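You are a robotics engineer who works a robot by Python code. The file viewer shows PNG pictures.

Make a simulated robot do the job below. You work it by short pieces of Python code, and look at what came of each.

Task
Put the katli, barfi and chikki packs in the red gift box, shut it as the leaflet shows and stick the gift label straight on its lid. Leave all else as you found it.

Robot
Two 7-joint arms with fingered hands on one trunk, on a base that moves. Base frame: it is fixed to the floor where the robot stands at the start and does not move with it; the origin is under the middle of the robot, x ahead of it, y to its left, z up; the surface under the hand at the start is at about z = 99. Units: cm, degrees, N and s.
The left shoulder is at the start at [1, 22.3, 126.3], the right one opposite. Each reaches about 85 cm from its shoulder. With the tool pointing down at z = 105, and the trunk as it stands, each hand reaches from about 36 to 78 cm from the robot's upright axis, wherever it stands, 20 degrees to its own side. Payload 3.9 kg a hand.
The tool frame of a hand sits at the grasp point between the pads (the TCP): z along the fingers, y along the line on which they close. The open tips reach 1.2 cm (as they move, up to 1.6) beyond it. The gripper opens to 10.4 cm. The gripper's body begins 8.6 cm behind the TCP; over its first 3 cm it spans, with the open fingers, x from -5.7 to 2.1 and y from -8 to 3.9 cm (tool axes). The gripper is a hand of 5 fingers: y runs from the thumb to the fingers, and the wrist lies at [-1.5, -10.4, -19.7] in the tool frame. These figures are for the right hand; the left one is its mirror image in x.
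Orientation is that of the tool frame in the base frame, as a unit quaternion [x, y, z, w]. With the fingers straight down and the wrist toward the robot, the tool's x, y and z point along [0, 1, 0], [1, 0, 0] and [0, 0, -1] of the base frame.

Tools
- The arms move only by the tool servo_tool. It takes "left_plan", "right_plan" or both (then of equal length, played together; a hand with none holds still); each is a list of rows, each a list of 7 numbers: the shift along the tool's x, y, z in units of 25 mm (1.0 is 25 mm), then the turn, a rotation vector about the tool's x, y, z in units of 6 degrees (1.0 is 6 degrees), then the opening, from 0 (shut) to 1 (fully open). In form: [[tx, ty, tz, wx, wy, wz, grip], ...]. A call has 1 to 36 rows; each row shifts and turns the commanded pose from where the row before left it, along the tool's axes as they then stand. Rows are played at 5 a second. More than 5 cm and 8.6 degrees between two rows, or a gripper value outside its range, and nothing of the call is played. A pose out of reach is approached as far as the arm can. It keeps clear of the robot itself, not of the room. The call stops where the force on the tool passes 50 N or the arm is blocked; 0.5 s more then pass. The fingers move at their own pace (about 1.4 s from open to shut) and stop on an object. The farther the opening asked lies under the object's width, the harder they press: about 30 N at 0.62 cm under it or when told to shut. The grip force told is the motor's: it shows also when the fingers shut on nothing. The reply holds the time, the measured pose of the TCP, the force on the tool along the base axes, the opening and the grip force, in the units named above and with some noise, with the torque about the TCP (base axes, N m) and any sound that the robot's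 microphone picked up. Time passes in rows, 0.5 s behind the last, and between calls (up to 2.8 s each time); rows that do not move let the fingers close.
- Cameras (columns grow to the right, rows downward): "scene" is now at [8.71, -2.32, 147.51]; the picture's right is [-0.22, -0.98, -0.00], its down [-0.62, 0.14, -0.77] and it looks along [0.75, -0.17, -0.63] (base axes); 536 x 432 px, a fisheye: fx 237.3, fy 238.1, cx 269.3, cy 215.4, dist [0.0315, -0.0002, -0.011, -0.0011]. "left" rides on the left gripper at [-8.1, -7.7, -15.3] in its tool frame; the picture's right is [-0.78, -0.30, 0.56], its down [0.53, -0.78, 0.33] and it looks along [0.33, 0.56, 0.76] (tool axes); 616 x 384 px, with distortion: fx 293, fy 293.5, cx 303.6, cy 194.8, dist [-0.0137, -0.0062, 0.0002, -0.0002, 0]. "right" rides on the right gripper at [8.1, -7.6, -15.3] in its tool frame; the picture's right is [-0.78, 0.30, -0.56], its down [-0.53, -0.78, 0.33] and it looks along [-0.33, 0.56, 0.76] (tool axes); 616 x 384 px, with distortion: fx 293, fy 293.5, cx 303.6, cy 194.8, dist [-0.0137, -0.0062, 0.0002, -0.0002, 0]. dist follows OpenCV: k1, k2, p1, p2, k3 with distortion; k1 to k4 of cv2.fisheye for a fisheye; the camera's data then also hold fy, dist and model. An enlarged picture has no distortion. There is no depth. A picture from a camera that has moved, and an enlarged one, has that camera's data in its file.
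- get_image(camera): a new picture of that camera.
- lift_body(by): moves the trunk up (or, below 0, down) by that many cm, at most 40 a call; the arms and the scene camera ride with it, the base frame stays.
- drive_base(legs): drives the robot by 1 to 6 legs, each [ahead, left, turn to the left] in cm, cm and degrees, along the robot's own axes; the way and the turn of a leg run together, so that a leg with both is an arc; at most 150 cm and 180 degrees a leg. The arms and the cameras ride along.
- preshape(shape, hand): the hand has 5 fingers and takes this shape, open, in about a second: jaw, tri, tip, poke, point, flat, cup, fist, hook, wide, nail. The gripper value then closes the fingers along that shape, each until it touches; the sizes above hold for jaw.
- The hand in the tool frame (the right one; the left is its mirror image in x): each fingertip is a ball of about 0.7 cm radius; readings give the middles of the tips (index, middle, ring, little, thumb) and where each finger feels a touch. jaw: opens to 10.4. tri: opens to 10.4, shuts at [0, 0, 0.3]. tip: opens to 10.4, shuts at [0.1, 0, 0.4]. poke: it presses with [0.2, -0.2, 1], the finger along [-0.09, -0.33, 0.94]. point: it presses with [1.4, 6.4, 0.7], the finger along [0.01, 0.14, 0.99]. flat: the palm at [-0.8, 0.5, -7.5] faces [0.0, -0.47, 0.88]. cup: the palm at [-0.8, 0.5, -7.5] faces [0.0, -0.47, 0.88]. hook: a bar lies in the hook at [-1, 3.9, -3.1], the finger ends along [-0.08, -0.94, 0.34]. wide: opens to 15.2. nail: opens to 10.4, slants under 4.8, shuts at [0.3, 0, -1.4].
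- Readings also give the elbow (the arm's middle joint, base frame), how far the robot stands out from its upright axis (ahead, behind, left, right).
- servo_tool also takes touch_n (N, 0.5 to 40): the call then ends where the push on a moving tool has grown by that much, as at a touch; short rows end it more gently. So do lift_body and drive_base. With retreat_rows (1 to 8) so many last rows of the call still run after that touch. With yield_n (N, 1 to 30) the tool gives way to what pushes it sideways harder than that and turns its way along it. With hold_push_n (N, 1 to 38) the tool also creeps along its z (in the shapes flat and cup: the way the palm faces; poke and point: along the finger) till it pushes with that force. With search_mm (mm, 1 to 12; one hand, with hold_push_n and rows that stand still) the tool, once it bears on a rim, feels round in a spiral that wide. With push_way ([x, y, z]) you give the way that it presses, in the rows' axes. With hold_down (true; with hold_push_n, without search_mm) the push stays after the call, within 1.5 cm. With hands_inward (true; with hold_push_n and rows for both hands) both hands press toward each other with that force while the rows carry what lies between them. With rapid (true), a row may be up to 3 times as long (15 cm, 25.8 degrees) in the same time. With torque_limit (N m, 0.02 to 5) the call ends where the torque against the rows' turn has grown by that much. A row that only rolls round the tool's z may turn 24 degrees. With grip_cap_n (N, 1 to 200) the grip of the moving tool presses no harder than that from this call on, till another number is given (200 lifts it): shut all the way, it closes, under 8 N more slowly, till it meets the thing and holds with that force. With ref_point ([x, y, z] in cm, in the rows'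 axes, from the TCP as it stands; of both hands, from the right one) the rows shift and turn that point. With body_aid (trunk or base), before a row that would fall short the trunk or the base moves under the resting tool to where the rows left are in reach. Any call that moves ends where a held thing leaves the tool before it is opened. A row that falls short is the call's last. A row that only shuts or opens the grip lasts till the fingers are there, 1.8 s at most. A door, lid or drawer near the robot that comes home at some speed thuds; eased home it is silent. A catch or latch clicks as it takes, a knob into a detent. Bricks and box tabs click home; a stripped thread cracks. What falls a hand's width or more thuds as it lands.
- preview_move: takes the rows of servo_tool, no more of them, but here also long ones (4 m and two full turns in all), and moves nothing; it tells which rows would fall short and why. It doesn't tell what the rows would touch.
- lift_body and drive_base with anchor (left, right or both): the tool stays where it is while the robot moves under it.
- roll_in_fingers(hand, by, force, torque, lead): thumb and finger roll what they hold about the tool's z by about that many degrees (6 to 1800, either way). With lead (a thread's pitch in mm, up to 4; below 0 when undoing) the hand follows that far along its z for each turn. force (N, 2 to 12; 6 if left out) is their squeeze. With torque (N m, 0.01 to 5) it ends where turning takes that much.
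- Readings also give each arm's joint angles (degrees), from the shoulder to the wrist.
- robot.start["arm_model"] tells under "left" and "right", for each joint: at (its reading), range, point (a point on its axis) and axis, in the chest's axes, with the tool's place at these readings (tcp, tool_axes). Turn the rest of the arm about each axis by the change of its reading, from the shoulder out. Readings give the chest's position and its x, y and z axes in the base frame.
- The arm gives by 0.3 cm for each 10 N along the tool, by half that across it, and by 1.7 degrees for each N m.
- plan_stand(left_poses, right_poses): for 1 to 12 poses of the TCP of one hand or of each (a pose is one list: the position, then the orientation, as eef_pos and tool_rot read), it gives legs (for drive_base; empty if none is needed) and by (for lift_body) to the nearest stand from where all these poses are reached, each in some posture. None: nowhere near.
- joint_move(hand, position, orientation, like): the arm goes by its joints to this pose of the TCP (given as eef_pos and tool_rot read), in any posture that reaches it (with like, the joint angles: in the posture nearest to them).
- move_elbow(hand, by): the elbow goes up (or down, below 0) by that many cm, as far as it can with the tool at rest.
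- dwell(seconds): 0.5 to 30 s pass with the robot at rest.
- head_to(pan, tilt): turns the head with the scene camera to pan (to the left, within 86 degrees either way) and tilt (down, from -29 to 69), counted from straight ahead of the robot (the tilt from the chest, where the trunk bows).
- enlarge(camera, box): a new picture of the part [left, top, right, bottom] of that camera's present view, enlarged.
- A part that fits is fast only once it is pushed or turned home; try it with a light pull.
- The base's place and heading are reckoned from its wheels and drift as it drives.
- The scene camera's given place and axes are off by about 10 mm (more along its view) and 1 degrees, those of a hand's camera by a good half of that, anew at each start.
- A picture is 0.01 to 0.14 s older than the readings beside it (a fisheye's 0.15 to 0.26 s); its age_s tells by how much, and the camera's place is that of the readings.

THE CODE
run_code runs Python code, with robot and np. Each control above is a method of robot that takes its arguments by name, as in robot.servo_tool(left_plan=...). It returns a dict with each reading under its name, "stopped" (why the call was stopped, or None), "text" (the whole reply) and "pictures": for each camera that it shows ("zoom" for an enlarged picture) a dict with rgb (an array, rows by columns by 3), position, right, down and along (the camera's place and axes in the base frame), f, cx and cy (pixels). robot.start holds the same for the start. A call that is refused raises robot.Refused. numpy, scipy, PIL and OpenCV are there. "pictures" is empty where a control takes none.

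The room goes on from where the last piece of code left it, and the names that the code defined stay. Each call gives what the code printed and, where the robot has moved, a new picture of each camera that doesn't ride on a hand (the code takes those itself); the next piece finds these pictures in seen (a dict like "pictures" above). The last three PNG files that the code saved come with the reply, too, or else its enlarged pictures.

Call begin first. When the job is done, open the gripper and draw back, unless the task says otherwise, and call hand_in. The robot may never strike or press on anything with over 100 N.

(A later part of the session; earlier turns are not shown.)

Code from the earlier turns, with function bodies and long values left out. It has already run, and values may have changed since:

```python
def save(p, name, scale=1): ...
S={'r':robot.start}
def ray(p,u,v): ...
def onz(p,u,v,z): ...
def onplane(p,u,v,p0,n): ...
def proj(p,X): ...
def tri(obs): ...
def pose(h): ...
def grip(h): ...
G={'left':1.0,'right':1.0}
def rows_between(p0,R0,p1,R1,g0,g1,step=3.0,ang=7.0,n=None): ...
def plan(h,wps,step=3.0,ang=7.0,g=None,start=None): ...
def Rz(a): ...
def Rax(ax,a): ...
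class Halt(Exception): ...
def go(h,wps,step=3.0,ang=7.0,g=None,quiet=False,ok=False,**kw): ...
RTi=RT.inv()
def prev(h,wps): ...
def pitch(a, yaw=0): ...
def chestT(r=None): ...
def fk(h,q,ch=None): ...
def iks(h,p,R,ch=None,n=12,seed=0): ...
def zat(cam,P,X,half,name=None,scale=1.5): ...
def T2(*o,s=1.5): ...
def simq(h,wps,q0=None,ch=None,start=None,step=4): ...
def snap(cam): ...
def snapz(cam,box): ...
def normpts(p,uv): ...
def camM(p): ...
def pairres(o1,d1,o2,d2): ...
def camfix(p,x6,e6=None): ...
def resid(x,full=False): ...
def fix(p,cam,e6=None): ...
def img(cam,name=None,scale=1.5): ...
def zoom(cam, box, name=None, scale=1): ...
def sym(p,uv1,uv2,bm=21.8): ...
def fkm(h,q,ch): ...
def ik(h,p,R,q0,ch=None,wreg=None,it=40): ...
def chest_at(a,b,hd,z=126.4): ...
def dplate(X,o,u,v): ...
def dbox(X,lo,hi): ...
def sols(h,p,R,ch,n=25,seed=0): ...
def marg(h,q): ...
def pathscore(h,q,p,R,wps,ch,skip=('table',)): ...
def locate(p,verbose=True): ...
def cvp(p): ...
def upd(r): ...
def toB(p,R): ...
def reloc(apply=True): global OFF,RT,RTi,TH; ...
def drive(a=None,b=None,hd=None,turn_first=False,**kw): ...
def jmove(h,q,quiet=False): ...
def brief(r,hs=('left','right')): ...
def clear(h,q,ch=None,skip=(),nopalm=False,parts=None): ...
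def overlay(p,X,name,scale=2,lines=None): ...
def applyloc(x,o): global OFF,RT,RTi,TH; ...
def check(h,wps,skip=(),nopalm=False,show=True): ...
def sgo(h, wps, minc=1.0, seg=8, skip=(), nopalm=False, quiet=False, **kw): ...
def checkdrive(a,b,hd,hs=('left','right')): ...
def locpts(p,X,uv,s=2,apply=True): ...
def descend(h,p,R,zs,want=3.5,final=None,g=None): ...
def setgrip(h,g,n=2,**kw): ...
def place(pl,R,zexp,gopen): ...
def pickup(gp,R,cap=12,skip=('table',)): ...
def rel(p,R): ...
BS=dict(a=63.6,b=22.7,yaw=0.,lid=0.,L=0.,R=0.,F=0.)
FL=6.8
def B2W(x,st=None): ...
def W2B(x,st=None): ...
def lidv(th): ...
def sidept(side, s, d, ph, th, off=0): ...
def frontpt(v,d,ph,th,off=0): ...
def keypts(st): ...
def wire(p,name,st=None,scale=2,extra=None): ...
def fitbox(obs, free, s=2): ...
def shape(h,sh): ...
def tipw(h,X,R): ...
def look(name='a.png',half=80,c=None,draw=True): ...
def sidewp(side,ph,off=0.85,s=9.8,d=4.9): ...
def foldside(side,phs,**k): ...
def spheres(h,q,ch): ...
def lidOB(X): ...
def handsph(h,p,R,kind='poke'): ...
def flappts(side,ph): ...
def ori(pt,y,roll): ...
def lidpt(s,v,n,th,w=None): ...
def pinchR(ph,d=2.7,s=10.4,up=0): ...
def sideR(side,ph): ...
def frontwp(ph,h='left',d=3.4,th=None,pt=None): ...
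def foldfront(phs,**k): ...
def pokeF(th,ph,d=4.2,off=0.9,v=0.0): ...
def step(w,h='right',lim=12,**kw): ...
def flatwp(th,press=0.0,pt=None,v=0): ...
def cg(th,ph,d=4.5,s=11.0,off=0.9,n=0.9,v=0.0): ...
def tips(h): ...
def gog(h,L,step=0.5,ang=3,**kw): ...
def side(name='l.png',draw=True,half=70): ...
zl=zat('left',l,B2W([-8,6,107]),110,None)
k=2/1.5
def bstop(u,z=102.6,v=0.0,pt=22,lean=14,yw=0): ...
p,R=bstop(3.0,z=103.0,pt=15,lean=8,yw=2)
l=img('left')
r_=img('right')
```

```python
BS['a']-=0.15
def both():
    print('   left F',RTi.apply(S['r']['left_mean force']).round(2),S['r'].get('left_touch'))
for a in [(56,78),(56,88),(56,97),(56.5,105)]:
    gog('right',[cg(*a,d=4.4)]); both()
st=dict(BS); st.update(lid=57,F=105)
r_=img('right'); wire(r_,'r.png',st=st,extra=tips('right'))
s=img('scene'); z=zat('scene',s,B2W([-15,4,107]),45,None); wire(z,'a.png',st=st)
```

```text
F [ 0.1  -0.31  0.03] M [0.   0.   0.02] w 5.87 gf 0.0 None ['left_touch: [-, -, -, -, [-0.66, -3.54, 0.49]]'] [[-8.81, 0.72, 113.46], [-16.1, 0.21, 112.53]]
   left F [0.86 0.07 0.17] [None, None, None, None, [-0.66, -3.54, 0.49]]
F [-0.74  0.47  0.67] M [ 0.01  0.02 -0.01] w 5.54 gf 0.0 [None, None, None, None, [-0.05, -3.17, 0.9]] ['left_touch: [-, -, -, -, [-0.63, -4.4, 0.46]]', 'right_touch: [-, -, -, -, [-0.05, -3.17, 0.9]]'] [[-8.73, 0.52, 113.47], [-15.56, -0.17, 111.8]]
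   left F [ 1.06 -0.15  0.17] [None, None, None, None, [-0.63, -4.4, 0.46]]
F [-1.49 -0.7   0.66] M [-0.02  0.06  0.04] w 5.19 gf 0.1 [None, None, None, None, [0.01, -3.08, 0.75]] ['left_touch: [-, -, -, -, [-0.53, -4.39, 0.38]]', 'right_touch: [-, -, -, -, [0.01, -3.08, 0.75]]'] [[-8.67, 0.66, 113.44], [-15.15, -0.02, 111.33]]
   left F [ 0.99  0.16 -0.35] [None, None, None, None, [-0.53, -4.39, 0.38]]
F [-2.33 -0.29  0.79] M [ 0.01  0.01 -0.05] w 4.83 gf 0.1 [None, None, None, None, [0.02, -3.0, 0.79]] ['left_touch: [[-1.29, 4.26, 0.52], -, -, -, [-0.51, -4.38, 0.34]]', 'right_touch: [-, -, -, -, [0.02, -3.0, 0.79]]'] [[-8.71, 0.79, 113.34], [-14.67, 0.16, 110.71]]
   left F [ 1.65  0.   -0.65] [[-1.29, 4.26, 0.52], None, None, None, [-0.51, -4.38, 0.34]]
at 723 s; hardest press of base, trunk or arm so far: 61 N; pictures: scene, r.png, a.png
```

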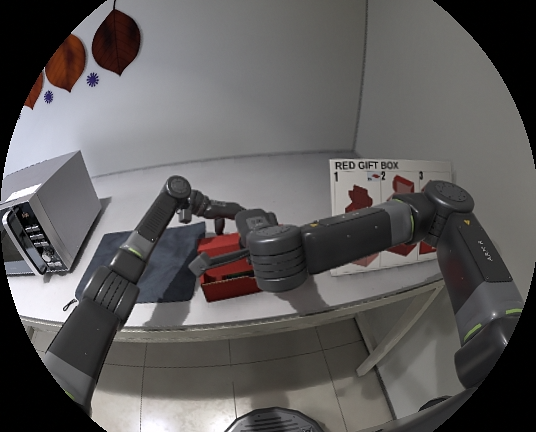

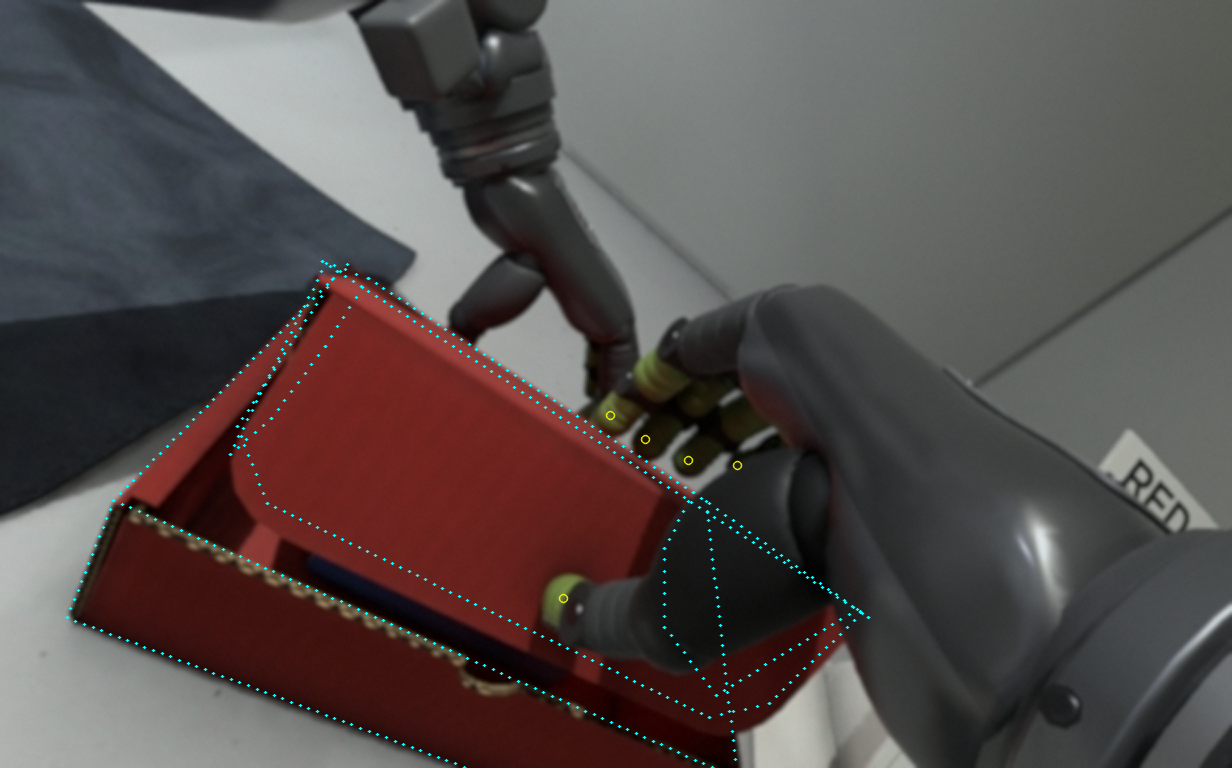

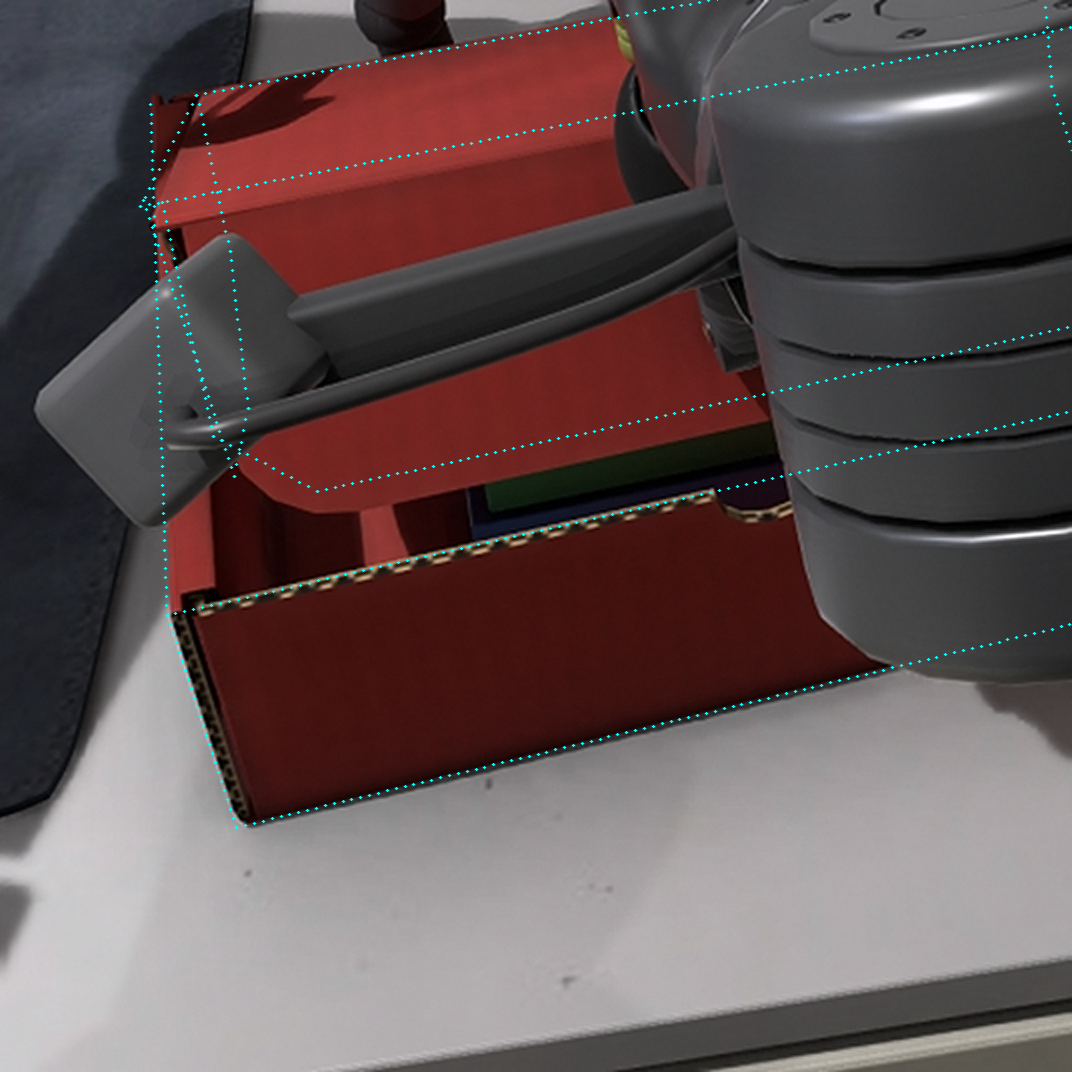

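```python
old=dict(BS)
fitbox([(z,{'FLbot':(245,826),'FLtop':(172,613),'lidL':(157,229),'fcL':(330,513),'BLtop':(153,97)}),(r_,{'FLbot':(73,620),'FLtop':(113,505),'lidL':(318,277),'fcL':(268,523)})],['a','b','lid','F','w'])
print(frontpt(0,FL,BS['F'],BS['lid']))
# direct triangulation of the flap's lower edge against the wall's top edge
def ray(p,u,v,s=2):
    u=(u+0.5)/s-0.5; v=(v+0.5)/s-0.5
    X=onz(p,u,v,100.0); d=np.array(X).ravel()-p['position']; return p['position'],d/np.linalg.norm(d)
def edge2(pl):
    # lines along box v seen in two pictures -> (u,z)
    A=[];B=[]
    for p,u,v in pl:
        o,d=ray(p,u,v); o=W2B(o); d=Rz(-BS['yaw']).apply(d); n=np.array([d[2],-d[0]]); n/=np.linalg.norm(n); A.append(n); B.append(n@o[[0,2]])
    return np.linalg.lstsq(np.array(A),np.array(B),rcond=None)[0]
print('flap edge',edge2([(z,600,459),(r_,450,606)]),'wall',edge2([(z,600,519),(r_,400,632)]))
print(W2B(z['position']),W2B(r_['position']))
wire(r_,'r.png',extra=tips('right')); wire(z,'a.png')
```

```text
{'a': 63.0, 'b': 23.5, 'yaw': 6.1, 'lid': 58.6, 'L': 94.5, 'R': 102.3, 'F': 102.7, 'w': 0.1} err cm [0.02 0.07 0.09 0.02 0.21 0.07 0.22 0.07 0.2 ]
[-14.68   0.   107.82]
Traceback (most recent call last):
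  File "code121", line 7, in ray
    X=onz(p,u,v,100.0); d=np.array(X).ravel()-p['position']; return p['position'],d/np.linalg.norm(d)
  File "code3", line 23, in onz
    o,d=ray(p,u,v); return o+d*(z-o[2])/d[2]
        ~~~^^^^^^^
  File "code121", line 7, in ray
    X=onz(p,u,v,100.0); d=np.array(X).ravel()-p['position']; return p['position'],d/np.linalg.norm(d)
  File "code3", line 23, in onz
    o,d=ray(p,u,v); return o+d*(z-o[2])/d[2]
        ~~~^^^^^^^
RecursionError: maximum recursion depth exceeded
at 723 s; hardest press of base, trunk or arm so far: 61 N; pictures: none, as the robot has not moved
```

```python
import linecache,re
for i in range(1,121):
    L=linecache.getlines('code%d'%i)
    for j,l in enumerate(L):
        if l.startswith('def ray('):
            k=j+1
            while k<len(L) and L[k].startswith(' '): k+=1
            src=''.join(L[j:k]); print(i,src)
exec(src)
def edge2(pl,s=2):
    A=[];B=[]
    for p,u,v in pl:
        o,d=ray(p,(u+0.5)/s-0.5,(v+0.5)/s-0.5); o=W2B(o); d=Rz(-BS['yaw']).apply(d); n=np.array([d[2],-d[0]]); n/=np.linalg.norm(n); A.append(n); B.append(n@o[[0,2]])
    return np.linalg.lstsq(np.array(A),np.array(B),rcond=None)[0]
print('flap edge',edge2([(z,600,459),(r_,450,606)]),'wall',edge2([(z,600,519),(r_,400,632)]))
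print(W2B(z['position']),W2B(r_['position']))
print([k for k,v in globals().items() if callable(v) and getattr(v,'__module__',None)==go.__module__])
```

```text
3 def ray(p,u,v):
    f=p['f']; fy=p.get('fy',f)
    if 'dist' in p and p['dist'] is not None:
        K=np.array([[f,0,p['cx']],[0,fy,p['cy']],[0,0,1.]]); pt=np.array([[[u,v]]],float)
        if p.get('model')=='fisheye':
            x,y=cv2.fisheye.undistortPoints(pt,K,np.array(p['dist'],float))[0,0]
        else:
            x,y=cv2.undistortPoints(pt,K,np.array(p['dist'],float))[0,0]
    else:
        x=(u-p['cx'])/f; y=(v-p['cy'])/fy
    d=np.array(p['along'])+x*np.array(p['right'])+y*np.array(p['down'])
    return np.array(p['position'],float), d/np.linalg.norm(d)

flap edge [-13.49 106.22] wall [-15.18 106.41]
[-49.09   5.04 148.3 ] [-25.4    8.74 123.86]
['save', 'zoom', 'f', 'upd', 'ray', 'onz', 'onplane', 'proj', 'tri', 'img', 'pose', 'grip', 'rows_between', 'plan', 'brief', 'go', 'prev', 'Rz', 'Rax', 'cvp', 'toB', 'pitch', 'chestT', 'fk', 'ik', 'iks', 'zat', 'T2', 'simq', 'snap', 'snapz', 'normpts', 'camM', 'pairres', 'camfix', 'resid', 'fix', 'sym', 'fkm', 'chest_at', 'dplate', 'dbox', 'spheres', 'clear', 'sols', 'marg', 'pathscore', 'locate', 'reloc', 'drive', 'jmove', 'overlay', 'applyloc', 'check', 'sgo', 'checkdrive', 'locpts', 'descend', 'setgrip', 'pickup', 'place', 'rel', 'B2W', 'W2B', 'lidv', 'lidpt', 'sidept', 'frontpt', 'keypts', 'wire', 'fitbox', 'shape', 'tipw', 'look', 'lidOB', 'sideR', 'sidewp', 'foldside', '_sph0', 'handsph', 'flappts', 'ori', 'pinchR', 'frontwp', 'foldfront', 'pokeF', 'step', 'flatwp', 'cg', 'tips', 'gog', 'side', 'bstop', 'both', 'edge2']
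at 723 s; hardest press of base, trunk or arm so far: 61 N; pictures: none, as the robot has not moved
```

```python
BS['a']=63.05; BS['b']=23.6
def gm(h,w,**kw):
    # keeps the opening as it is
    return gog(h,[(w[0],w[1],G[h])],**kw)
print(G)
gog('right',[cg(57,110,d=4.4)]); both()
for th in (60,62.5,65):
    gm('right',cg(th,110,d=4.4)); both()
    if np.linalg.norm(S['r']['right_mean force'])>7: break
st=dict(BS); st.update(lid=65,F=108)
r_=img('right'); wire(r_,'r.png',st=st,extra=tips('right'))
s=img('scene'); z=zat('scene',s,B2W([-15,4,107]),45,None); wire(z,'a.png',st=st)
```

```text
{'left': 0.72, 'right': 0.4599237928330435}
F [-2.43  0.86  1.14] M [ 0.02  0.07 -0.01] w 4.61 gf 0.1 [None, None, None, None, [0.1, -2.83, 0.68]] ['left_touch: [[-1.14, 4.32, 0.44], -, -, -, [-0.51, -4.34, 0.44]]', 'right_touch: [-, -, -, -, [0.1, -2.83, 0.68]]'] [[-8.81, 0.52, 113.23], [-14.28, 0.01, 110.47]]
   left F [ 2.03 -0.11  0.13] [[-1.14, 4.32, 0.44], None, None, None, [-0.51, -4.34, 0.44]]
F [-3.28  0.42  1.04] M [-0.01  0.11 -0.03] w 4.54 gf 0.0 [None, None, None, None, [-0.15, -2.61, 0.67]] ['left_touch: [[-1.19, 4.43, 0.5], -, -, -, [-0.55, -4.41, 0.46]]', 'right_touch: [-, -, -, -, [-0.15, -2.61, 0.67]]'] [[-9.07, 0.83, 112.92], [-14.33, 0.07, 109.96]]
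   left F [1.88 0.45 0.15] [[-1.19, 4.43, 0.5], None, None, None, [-0.55, -4.41, 0.46]]
F [-2.46  0.44  1.18] M [-0.    0.09 -0.02] w 4.56 gf 0.1 [None, None, None, None, [0.03, -2.66, 0.72]] ['left_touch: [[-1.17, 4.41, 0.47], -, -, -, [-0.52, -4.42, 0.4]]', 'right_touch: [-, -, -, -, [0.03, -2.66, 0.72]]'] [[-9.2, 0.6, 112.19], [-14.36, -0.07, 108.95]]
   left F [2.36 0.27 0.25] [[-1.17, 4.41, 0.47], None, None, None, [-0.52, -4.42, 0.4]]
F [-3.06  0.22  0.67] M [ 0.03  0.06 -0.02] w 4.57 gf 0.0 [None, None, None, None, [-0.04, -2.48, 0.65]] ['left_touch: [[-1.22, 4.45, 0.47], -, -, -, [-0.45, -4.39, 0.4]]', 'right_touch: [-, -, -, -, [-0.04, -2.48, 0.65]]'] [[-9.64, 0.63, 112.02], [-14.62, 0.0, 108.65]]
   left F [2.18 0.38 0.26] [[-1.22, 4.45, 0.47], None, None, None, [-0.45, -4.39, 0.4]]
at 729 s; hardest press of base, trunk or arm so far: 61 N; pictures: scene, r.png, a.png
```

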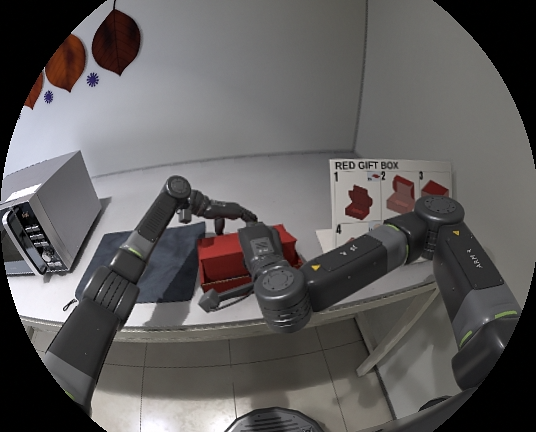

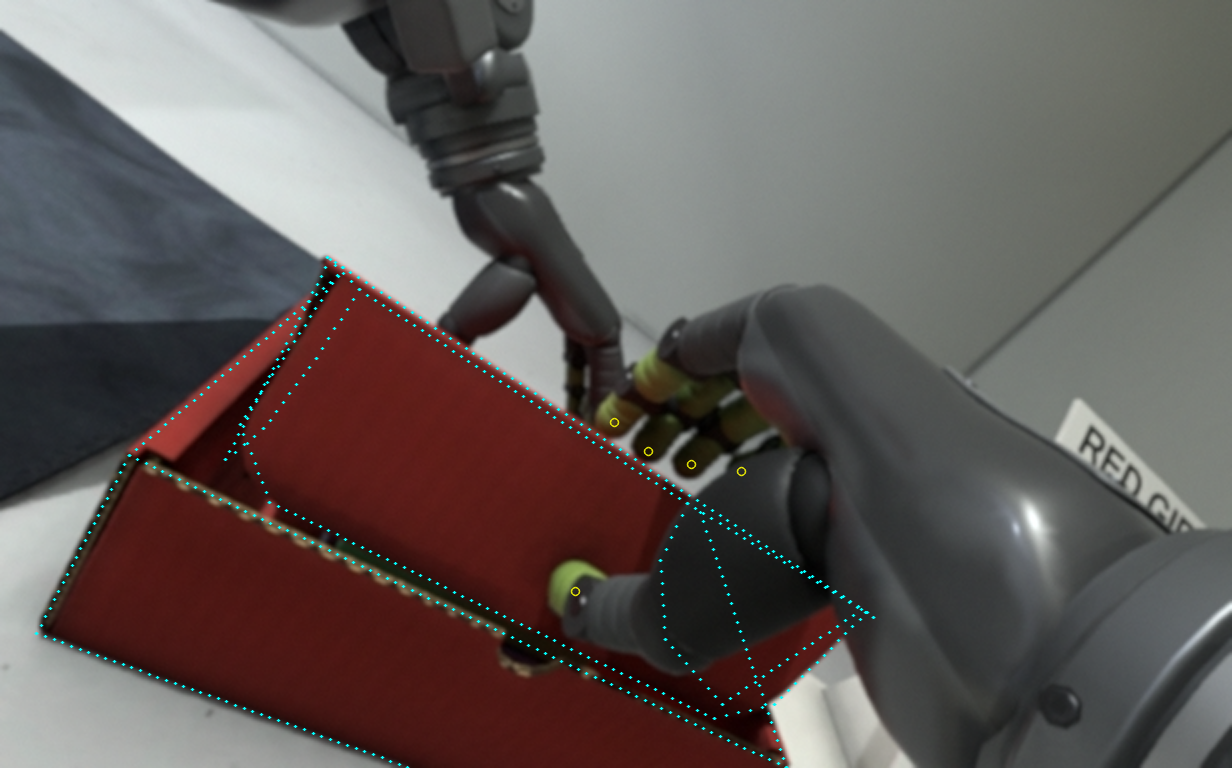

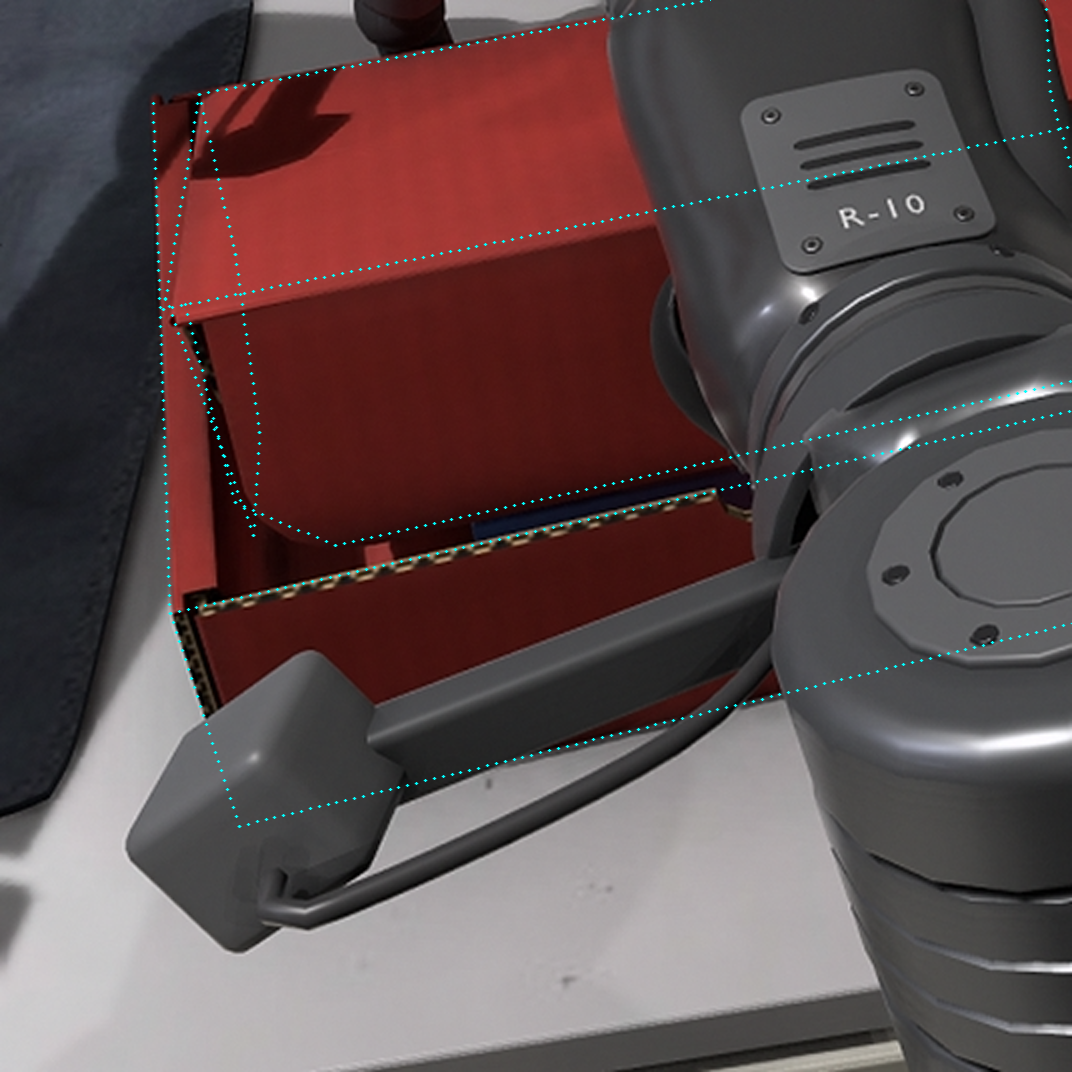

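```python
for th in (67.5,70):
    gm('right',cg(th,109,d=4.35)); both()
    if np.linalg.norm(S['r']['right_mean force'])>7: break
st=dict(BS); st.update(lid=71,F=108)
r_=img('right'); wire(r_,'r.png',st=st,extra=tips('right'))
l=img('left'); wire(l,'l.png',st=st,extra=tips('right'),scale=1.5)
s=img('scene'); z=zat('scene',s,B2W([-15,4,107]),45,None); wire(z,'a.png',st=st)
brief(S['r'])
```

```text
F [-2.9   1.05  1.14] M [-0.02  0.1  -0.01] w 4.62 gf 0.1 [None, None, None, None, [0.02, -2.5, 0.69]] ['left_touch: [[-1.18, 4.44, 0.46], -, -, -, [-0.51, -4.43, 0.43]]', 'right_touch: [-, -, -, -, [0.02, -2.5, 0.69]]'] [[-9.74, 0.51, 111.6], [-14.71, -0.23, 107.99]]
   left F [ 2.3  -0.21  0.33] [[-1.18, 4.44, 0.46], None, None, None, [-0.51, -4.43, 0.43]]
F [-2.83 -0.49  1.16] M [0.03 0.06 0.01] w 4.53 gf 0.0 [None, None, None, None, [-0.13, -2.69, 0.77]] ['left_touch: [[-1.16, 4.24, 0.5], -, -, -, [-0.4, -4.41, 0.48]]', 'right_touch: [-, -, -, -, [-0.13, -2.69, 0.77]]'] [[-9.93, 0.68, 110.98], [-14.61, -0.08, 107.28]]
   left F [ 1.77  0.58 -0.04] [[-1.16, 4.24, 0.5], None, None, None, [-0.4, -4.41, 0.48]]
stopped=None t=731.5
 left pos [ 64.26  23.89 103.16] F [3.56 0.6  0.5 ] M [-0.    0.01 -0.03] w 7.40 gf 1.1 elbow [ 37.  49. 116.] q [ 66.   8. -40.  44.  88. -78. -58.]
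 right pos [ 50.61  22.28 109.4 ] F [-1.96  0.07  0.4 ] M [0.03 0.06 0.01] w 4.53 gf 0.0 elbow [ 36. -11. 123.] q [  82.   24. -104.  129.   -1.  -97.  101.]
  > left_mean force: [1.85, 0.18, -0.04]
  > left_touch: [[-1.16, 4.24, 0.5], -, -, -, [-0.4, -4.41, 0.48]]
  > right_mean force: [-2.87, 0.14, 1.16]
  > right_touch: [-, -, -, -, [-0.13, -2.69, 0.77]]
at 732 s; hardest press of base, trunk or arm so far: 61 N; pictures: scene, r.png, l.png, a.png
```

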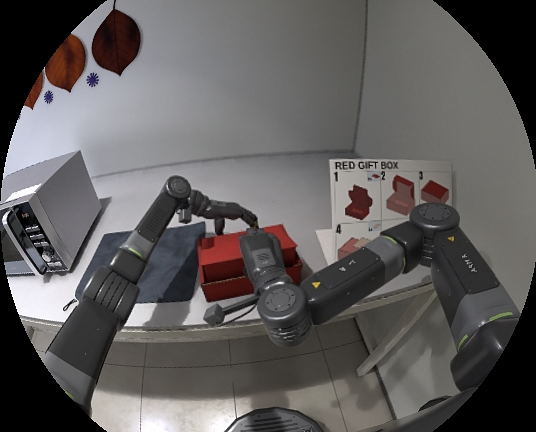

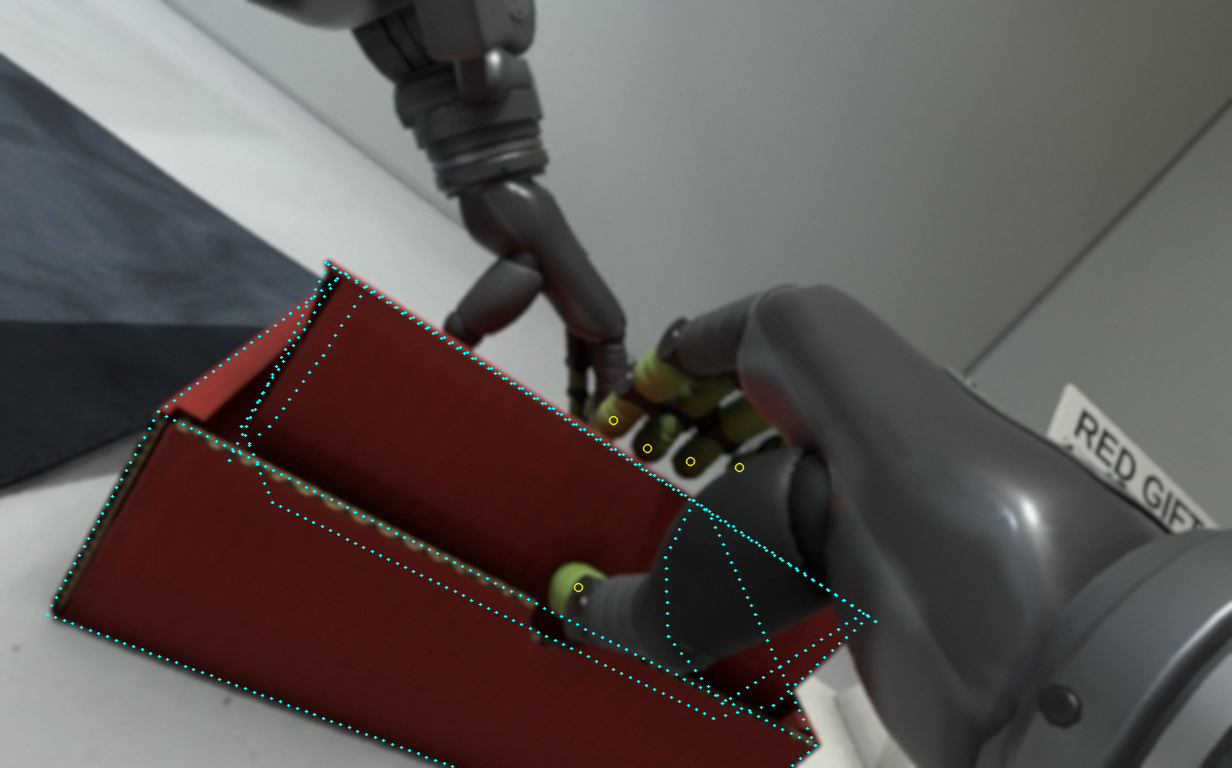

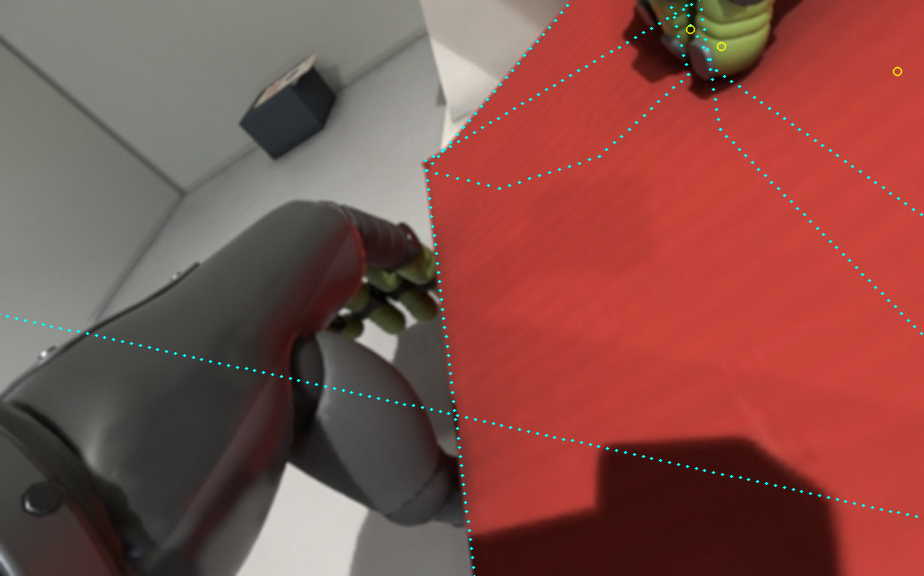

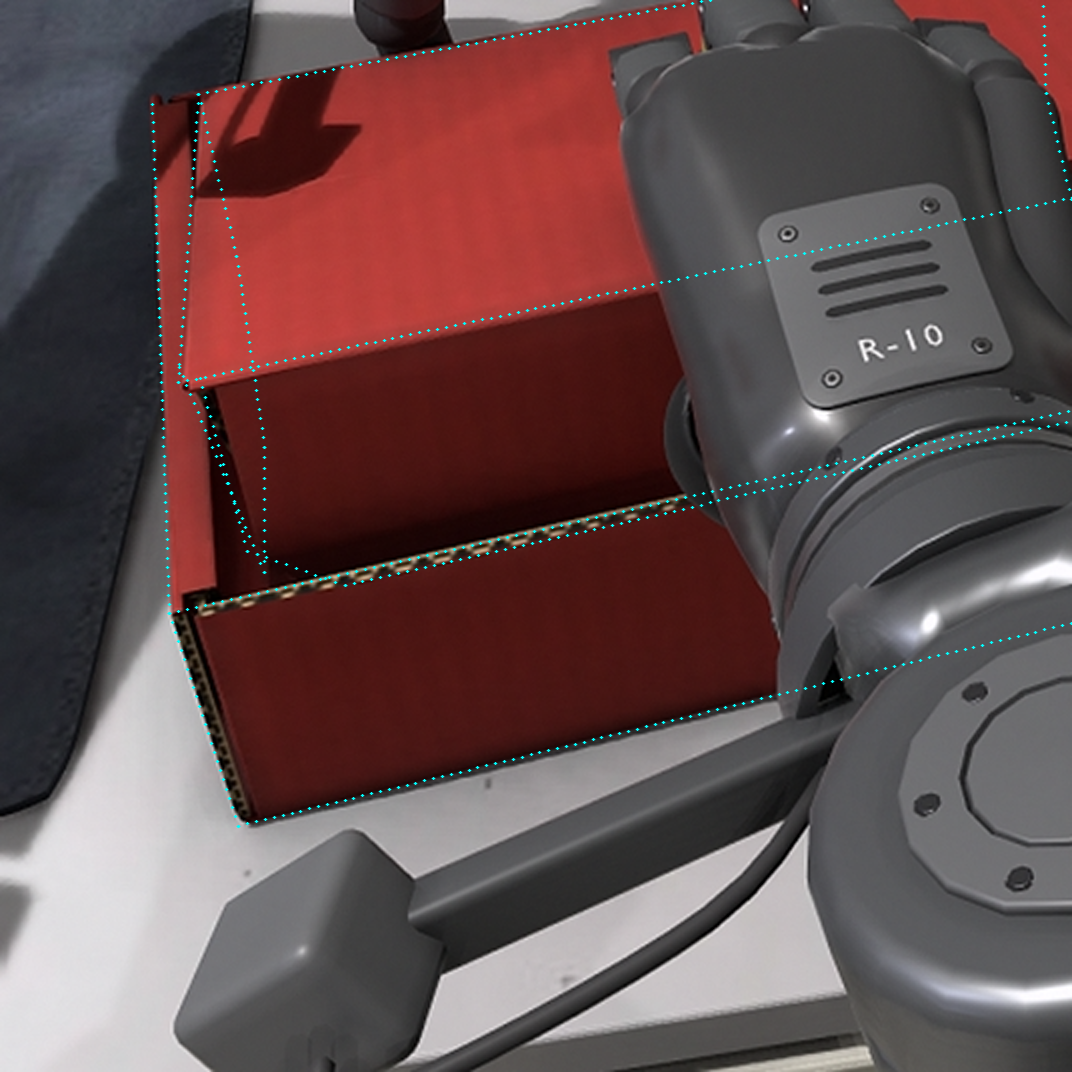

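```python
def fw(th,pt,g,s=11.0,n=0.85,v=0.0):
    R=pitch(pt,BS['yaw']); F=B2W(lidpt(s,v,-n,th)); return (F-R.apply([0,(g*10.4+1.6)/2,0.38]),R,g)
g0=G['right']
for a in [(71.5,32,g0),(72,22,g0),(73,12,0.52),(77,10,0.52),(81,8,0.52),(85,8,0.52)]:
    gog('right',[fw(*a)]); both()
    if np.linalg.norm(S['r']['right_mean force'])>10: break
st=dict(BS); st.update(lid=a[0],F=95)
r_=img('right'); wire(r_,'r.png',st=st,extra=tips('right'))
s=img('scene'); z=zat('scene',s,B2W([-10,0,107]),60,None); wire(z,'a.png',st=st)
```

```text
F [0.38 0.12 1.28] M [-0.   -0.04  0.02] w 4.53 gf 0.1 [[0.61, 2.59, 0.77], [-1.09, 2.54, 0.81], None, None, [0.11, -2.48, 0.77]] ['left_touch: [[-1.26, 4.31, 0.51], -, -, -, [-0.57, -4.45, 0.38]]', 'right_touch: [[0.61, 2.59, 0.77], [-1.09, 2.54, 0.81], -, -, [0.11, -2.48, 0.77]]'] [[-10.25, 0.74, 110.89], [-15.42, 0.22, 107.64]]
   left F [1.46 0.09 1.09] [[-1.26, 4.31, 0.51], None, None, None, [-0.57, -4.45, 0.38]]
F [0.32 0.08 1.24] M [ 0.03 -0.07  0.03] w 4.59 gf 0.1 [None, [-1.35, 2.87, 1.18], None, None, None] ['left_touch: [-, -, -, -, [-0.56, -4.37, 0.41]]', 'right_touch: [-, [-1.35, 2.87, 1.18], -, -, -]'] [[-10.31, 0.55, 110.64], [-15.82, -0.06, 108.45]]
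   left F [1.1  0.38 0.09] [None, None, None, None, [-0.56, -4.37, 0.41]]
F [ 0.99 -0.41  2.13] M [-0.02 -0.06 -0.02] w 5.39 gf 0.0 [None, [-1.09, 3.48, 1.33], None, None, None] ['left_touch: [-, -, -, -, [-0.55, -4.43, 0.37]]', 'right_touch: [-, [-1.09, 3.48, 1.33], -, -, -]'] [[-10.22, 0.58, 110.62], [-17.1, -0.05, 109.28]]
   left F [1.05 0.3  0.5 ] [None, None, None, None, [-0.55, -4.43, 0.37]]
F [0.59 1.12 1.89] M [ 0.   -0.05  0.04] w 5.35 gf 0.1 [None, [-1.16, 3.15, 1.18], None, None, None] ['left_touch: [-, -, -, -, [-0.58, -4.31, 0.39]]', 'right_touch: [-, [-1.16, 3.15, 1.18], -, -, -]'] [[-10.38, 0.61, 109.84], [-17.3, -0.02, 108.7]]
   left F [ 0.99 -0.67 -0.08] [None, None, None, None, [-0.58, -4.31, 0.39]]
F [0.44 0.58 0.98] M [ 0.   -0.02  0.03] w 5.33 gf 0.0 [None, [-0.72, 3.27, 1.2], None, None, None] ['left_touch: [-, -, -, -, [-0.58, -4.47, 0.41]]', 'right_touch: [-, [-0.72, 3.27, 1.2], -, -, -]'] [[-10.85, 0.51, 108.98], [-17.82, -0.14, 108.16]]
   left F [1.01 0.15 0.37] [None, None, None, None, [-0.58, -4.47, 0.41]]
F [-0.68 -0.23  1.67] M [-0.   -0.04  0.03] w 5.35 gf 0.0 [None, [-1.14, 3.36, 1.21], None, None, None] ['left_touch: [-, -, -, -, [-0.6, -4.44, 0.47]]', 'right_touch: [-, [-1.14, 3.36, 1.21], -, -, -]'] [[-10.9, 0.46, 108.31], [-17.86, -0.18, 107.45]]
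   left F [0.85 0.04 0.46] [None, None, None, None, [-0.6, -4.44, 0.47]]
at 741 s; hardest press of base, trunk or arm so far: 61 N; pictures: scene, r.png, a.png
```

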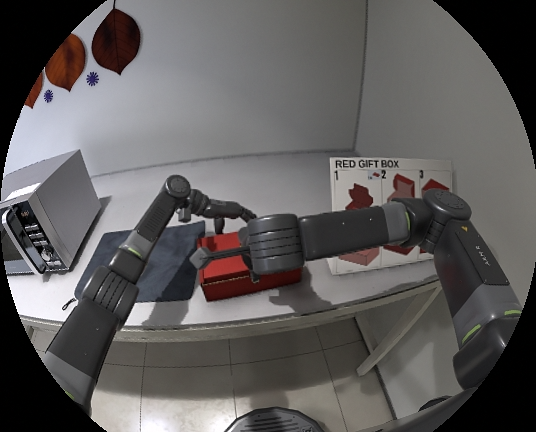

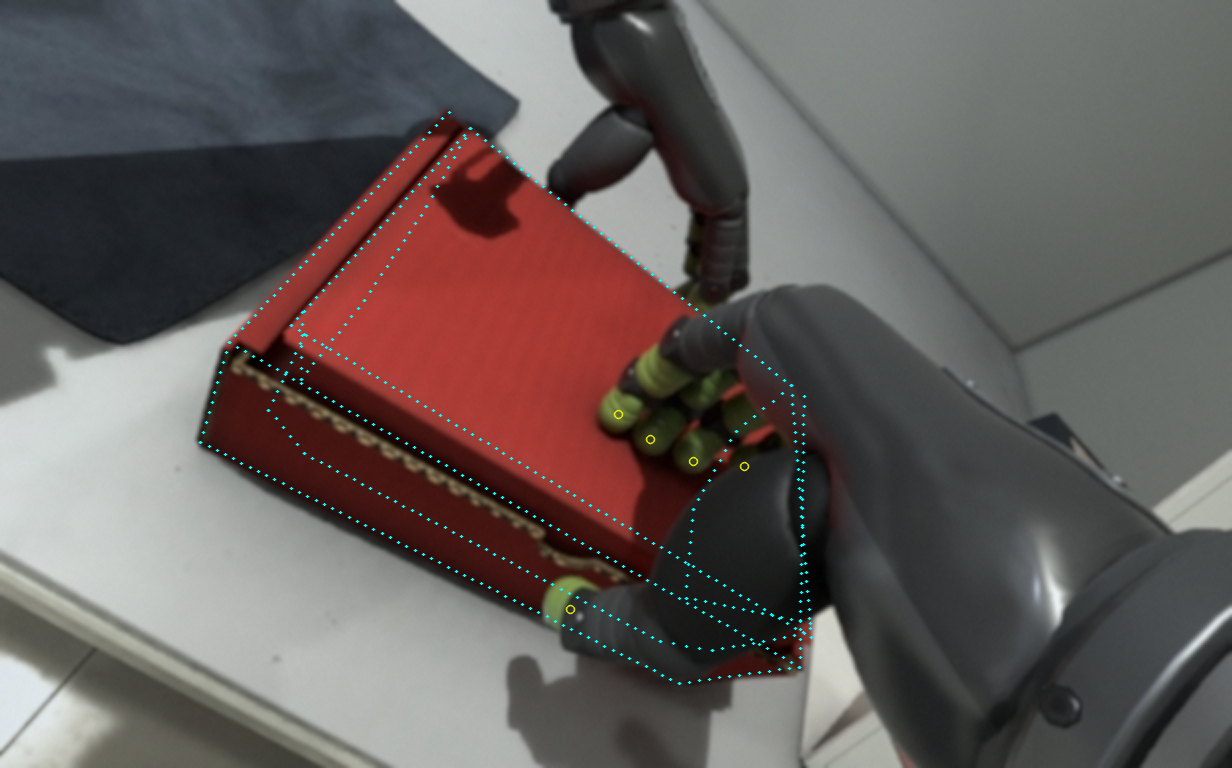

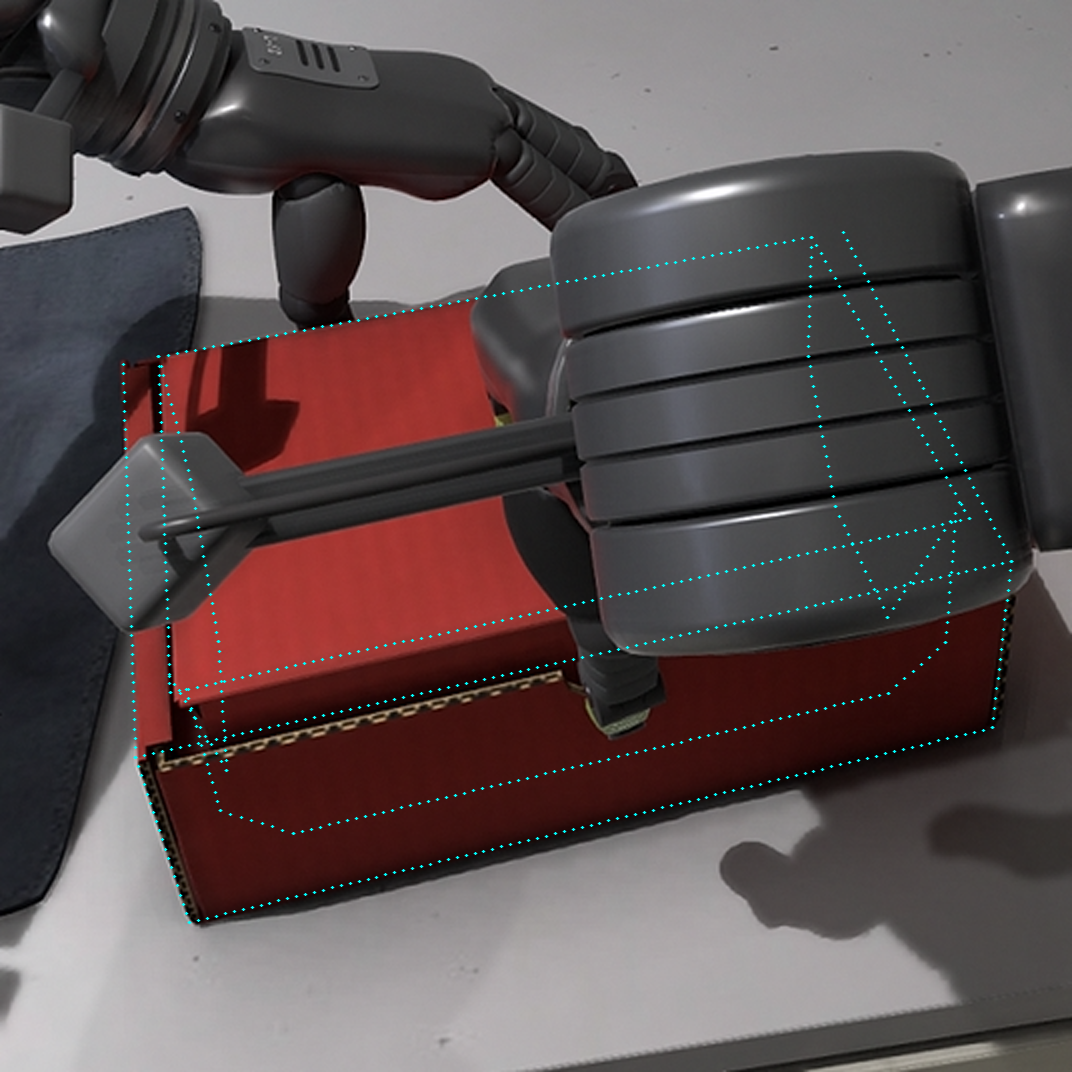

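```python
_upd=upd
SND=[]
def upd(r):
    for l in r.get('text','').split('\n'):
        if any(w in l.lower() for w in ('sound','heard','click','thud','microphone')): print('   SOUND:',l); SND.append(l)
    return _upd(r)
for th in (86.5,88,89,90,91,92):
    gog('right',[fw(th,8,0.52)],step=0.3)
    if np.linalg.norm(S['r']['right_mean force'])>9: break
st=dict(BS); st.update(lid=90,F=90)
r_=img('right'); save(r_,'r.png',2)
s=img('scene'); z=zat('scene',s,B2W([-10,0,107]),60,'a.png',2)
```

```text
F [-0.24 -0.56  1.27] M [-0.   -0.04  0.01] w 5.37 gf 0.1 [None, [-0.69, 3.24, 1.18], None, None, None] ['left_touch: [-, -, -, -, [-0.58, -4.33, 0.4]]', 'right_touch: [-, [-0.69, 3.24, 1.18], -, -, -]'] [[-10.51, 0.59, 108.23], [-17.46, -0.06, 107.33]]
stopped=stopped in row 2 (left hand): the held thing left the tool; the commanded pose is now the measured one t=743.3
 right pos [ 48.44  22.22 107.5 ] F [0.37 0.19 0.3 ] M [ 0.02 -0.02  0.02] w 5.37 gf 0.0 elbow [ 36. -11. 126.] q [ 87.  26. -90. 122.  42. -89.  89.]
  > left_touch: [-, -, -, -, [-0.69, -4.55, 0.34]]
Traceback (most recent call last):
  File "code126", line 8, in <module>
    gog('right',[fw(th,8,0.52)],step=0.3)
    ~~~^^^^^^^^^^^^^^^^^^^^^^^^^^^^^^^^^^
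  File "code116", line 8, in gog
    if r['stopped']: brief(r,(h,)); raise Halt(r['stopped'])
                                    ^^^^^^^^^^^^^^^^^^^^^^^^
Halt: stopped in row 2 (left hand): the held thing left the tool; the commanded pose is now the measured one
at 743 s; hardest press of base, trunk or arm so far: 61 N; pictures: scene
```

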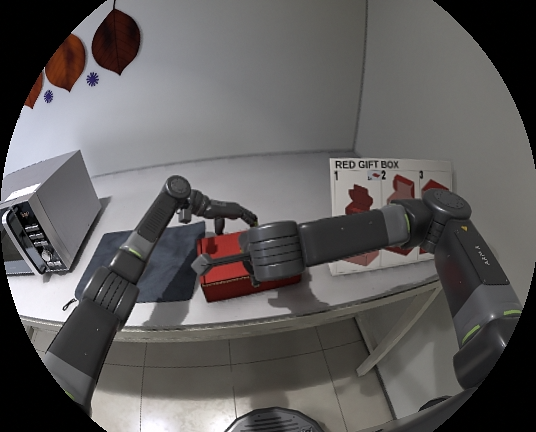

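```python
st=dict(BS); st.update(lid=90,F=90)
upd(robot.dwell(seconds=0.5)); brief(S['r'])
r_=img('right'); wire(r_,'r.png',st=st,extra=tips('right'))
l=img('left'); wire(l,'l.png',st=st,extra=tips('right'),scale=1.5)
s=img('scene'); z=zat('scene',s,B2W([-10,0,107]),60,'a.png',2)
print(W2B(tips('right')).round(2))
```

```text
stopped=None t=743.8
 left pos [ 64.34  23.92 102.86] F [-0.06 -0.63  0.1 ] M [-0.    0.01 -0.02] w 7.61 gf 0.0 elbow [ 37.  49. 116.] q [ 66.   8. -40.  44.  88. -78. -57.]
 right pos [ 48.43  22.23 107.49] F [ 1.    0.12 -0.4 ] M [ 0.02  0.   -0.03] w 5.37 gf 0.1 elbow [ 36. -11. 126.] q [ 87.  26. -90. 122.  42. -89.  89.]
  > left_mean force: [0.35, -0.58, -0.15]
  > left_touch: [-, -, -, -, [-0.7, -4.62, 0.38]]
  > right_mean force: [0.07, 0.07, -0.22]
[[-11.36   0.88 107.62]
 [-11.23  -0.85 107.46]
 [-11.34  -2.68 107.91]
 [-11.2   -4.12 109.15]
 [-18.11   0.09 106.69]]
at 744 s; hardest press of base, trunk or arm so far: 61 N; pictures: scene, r.png, l.png, a.png
```

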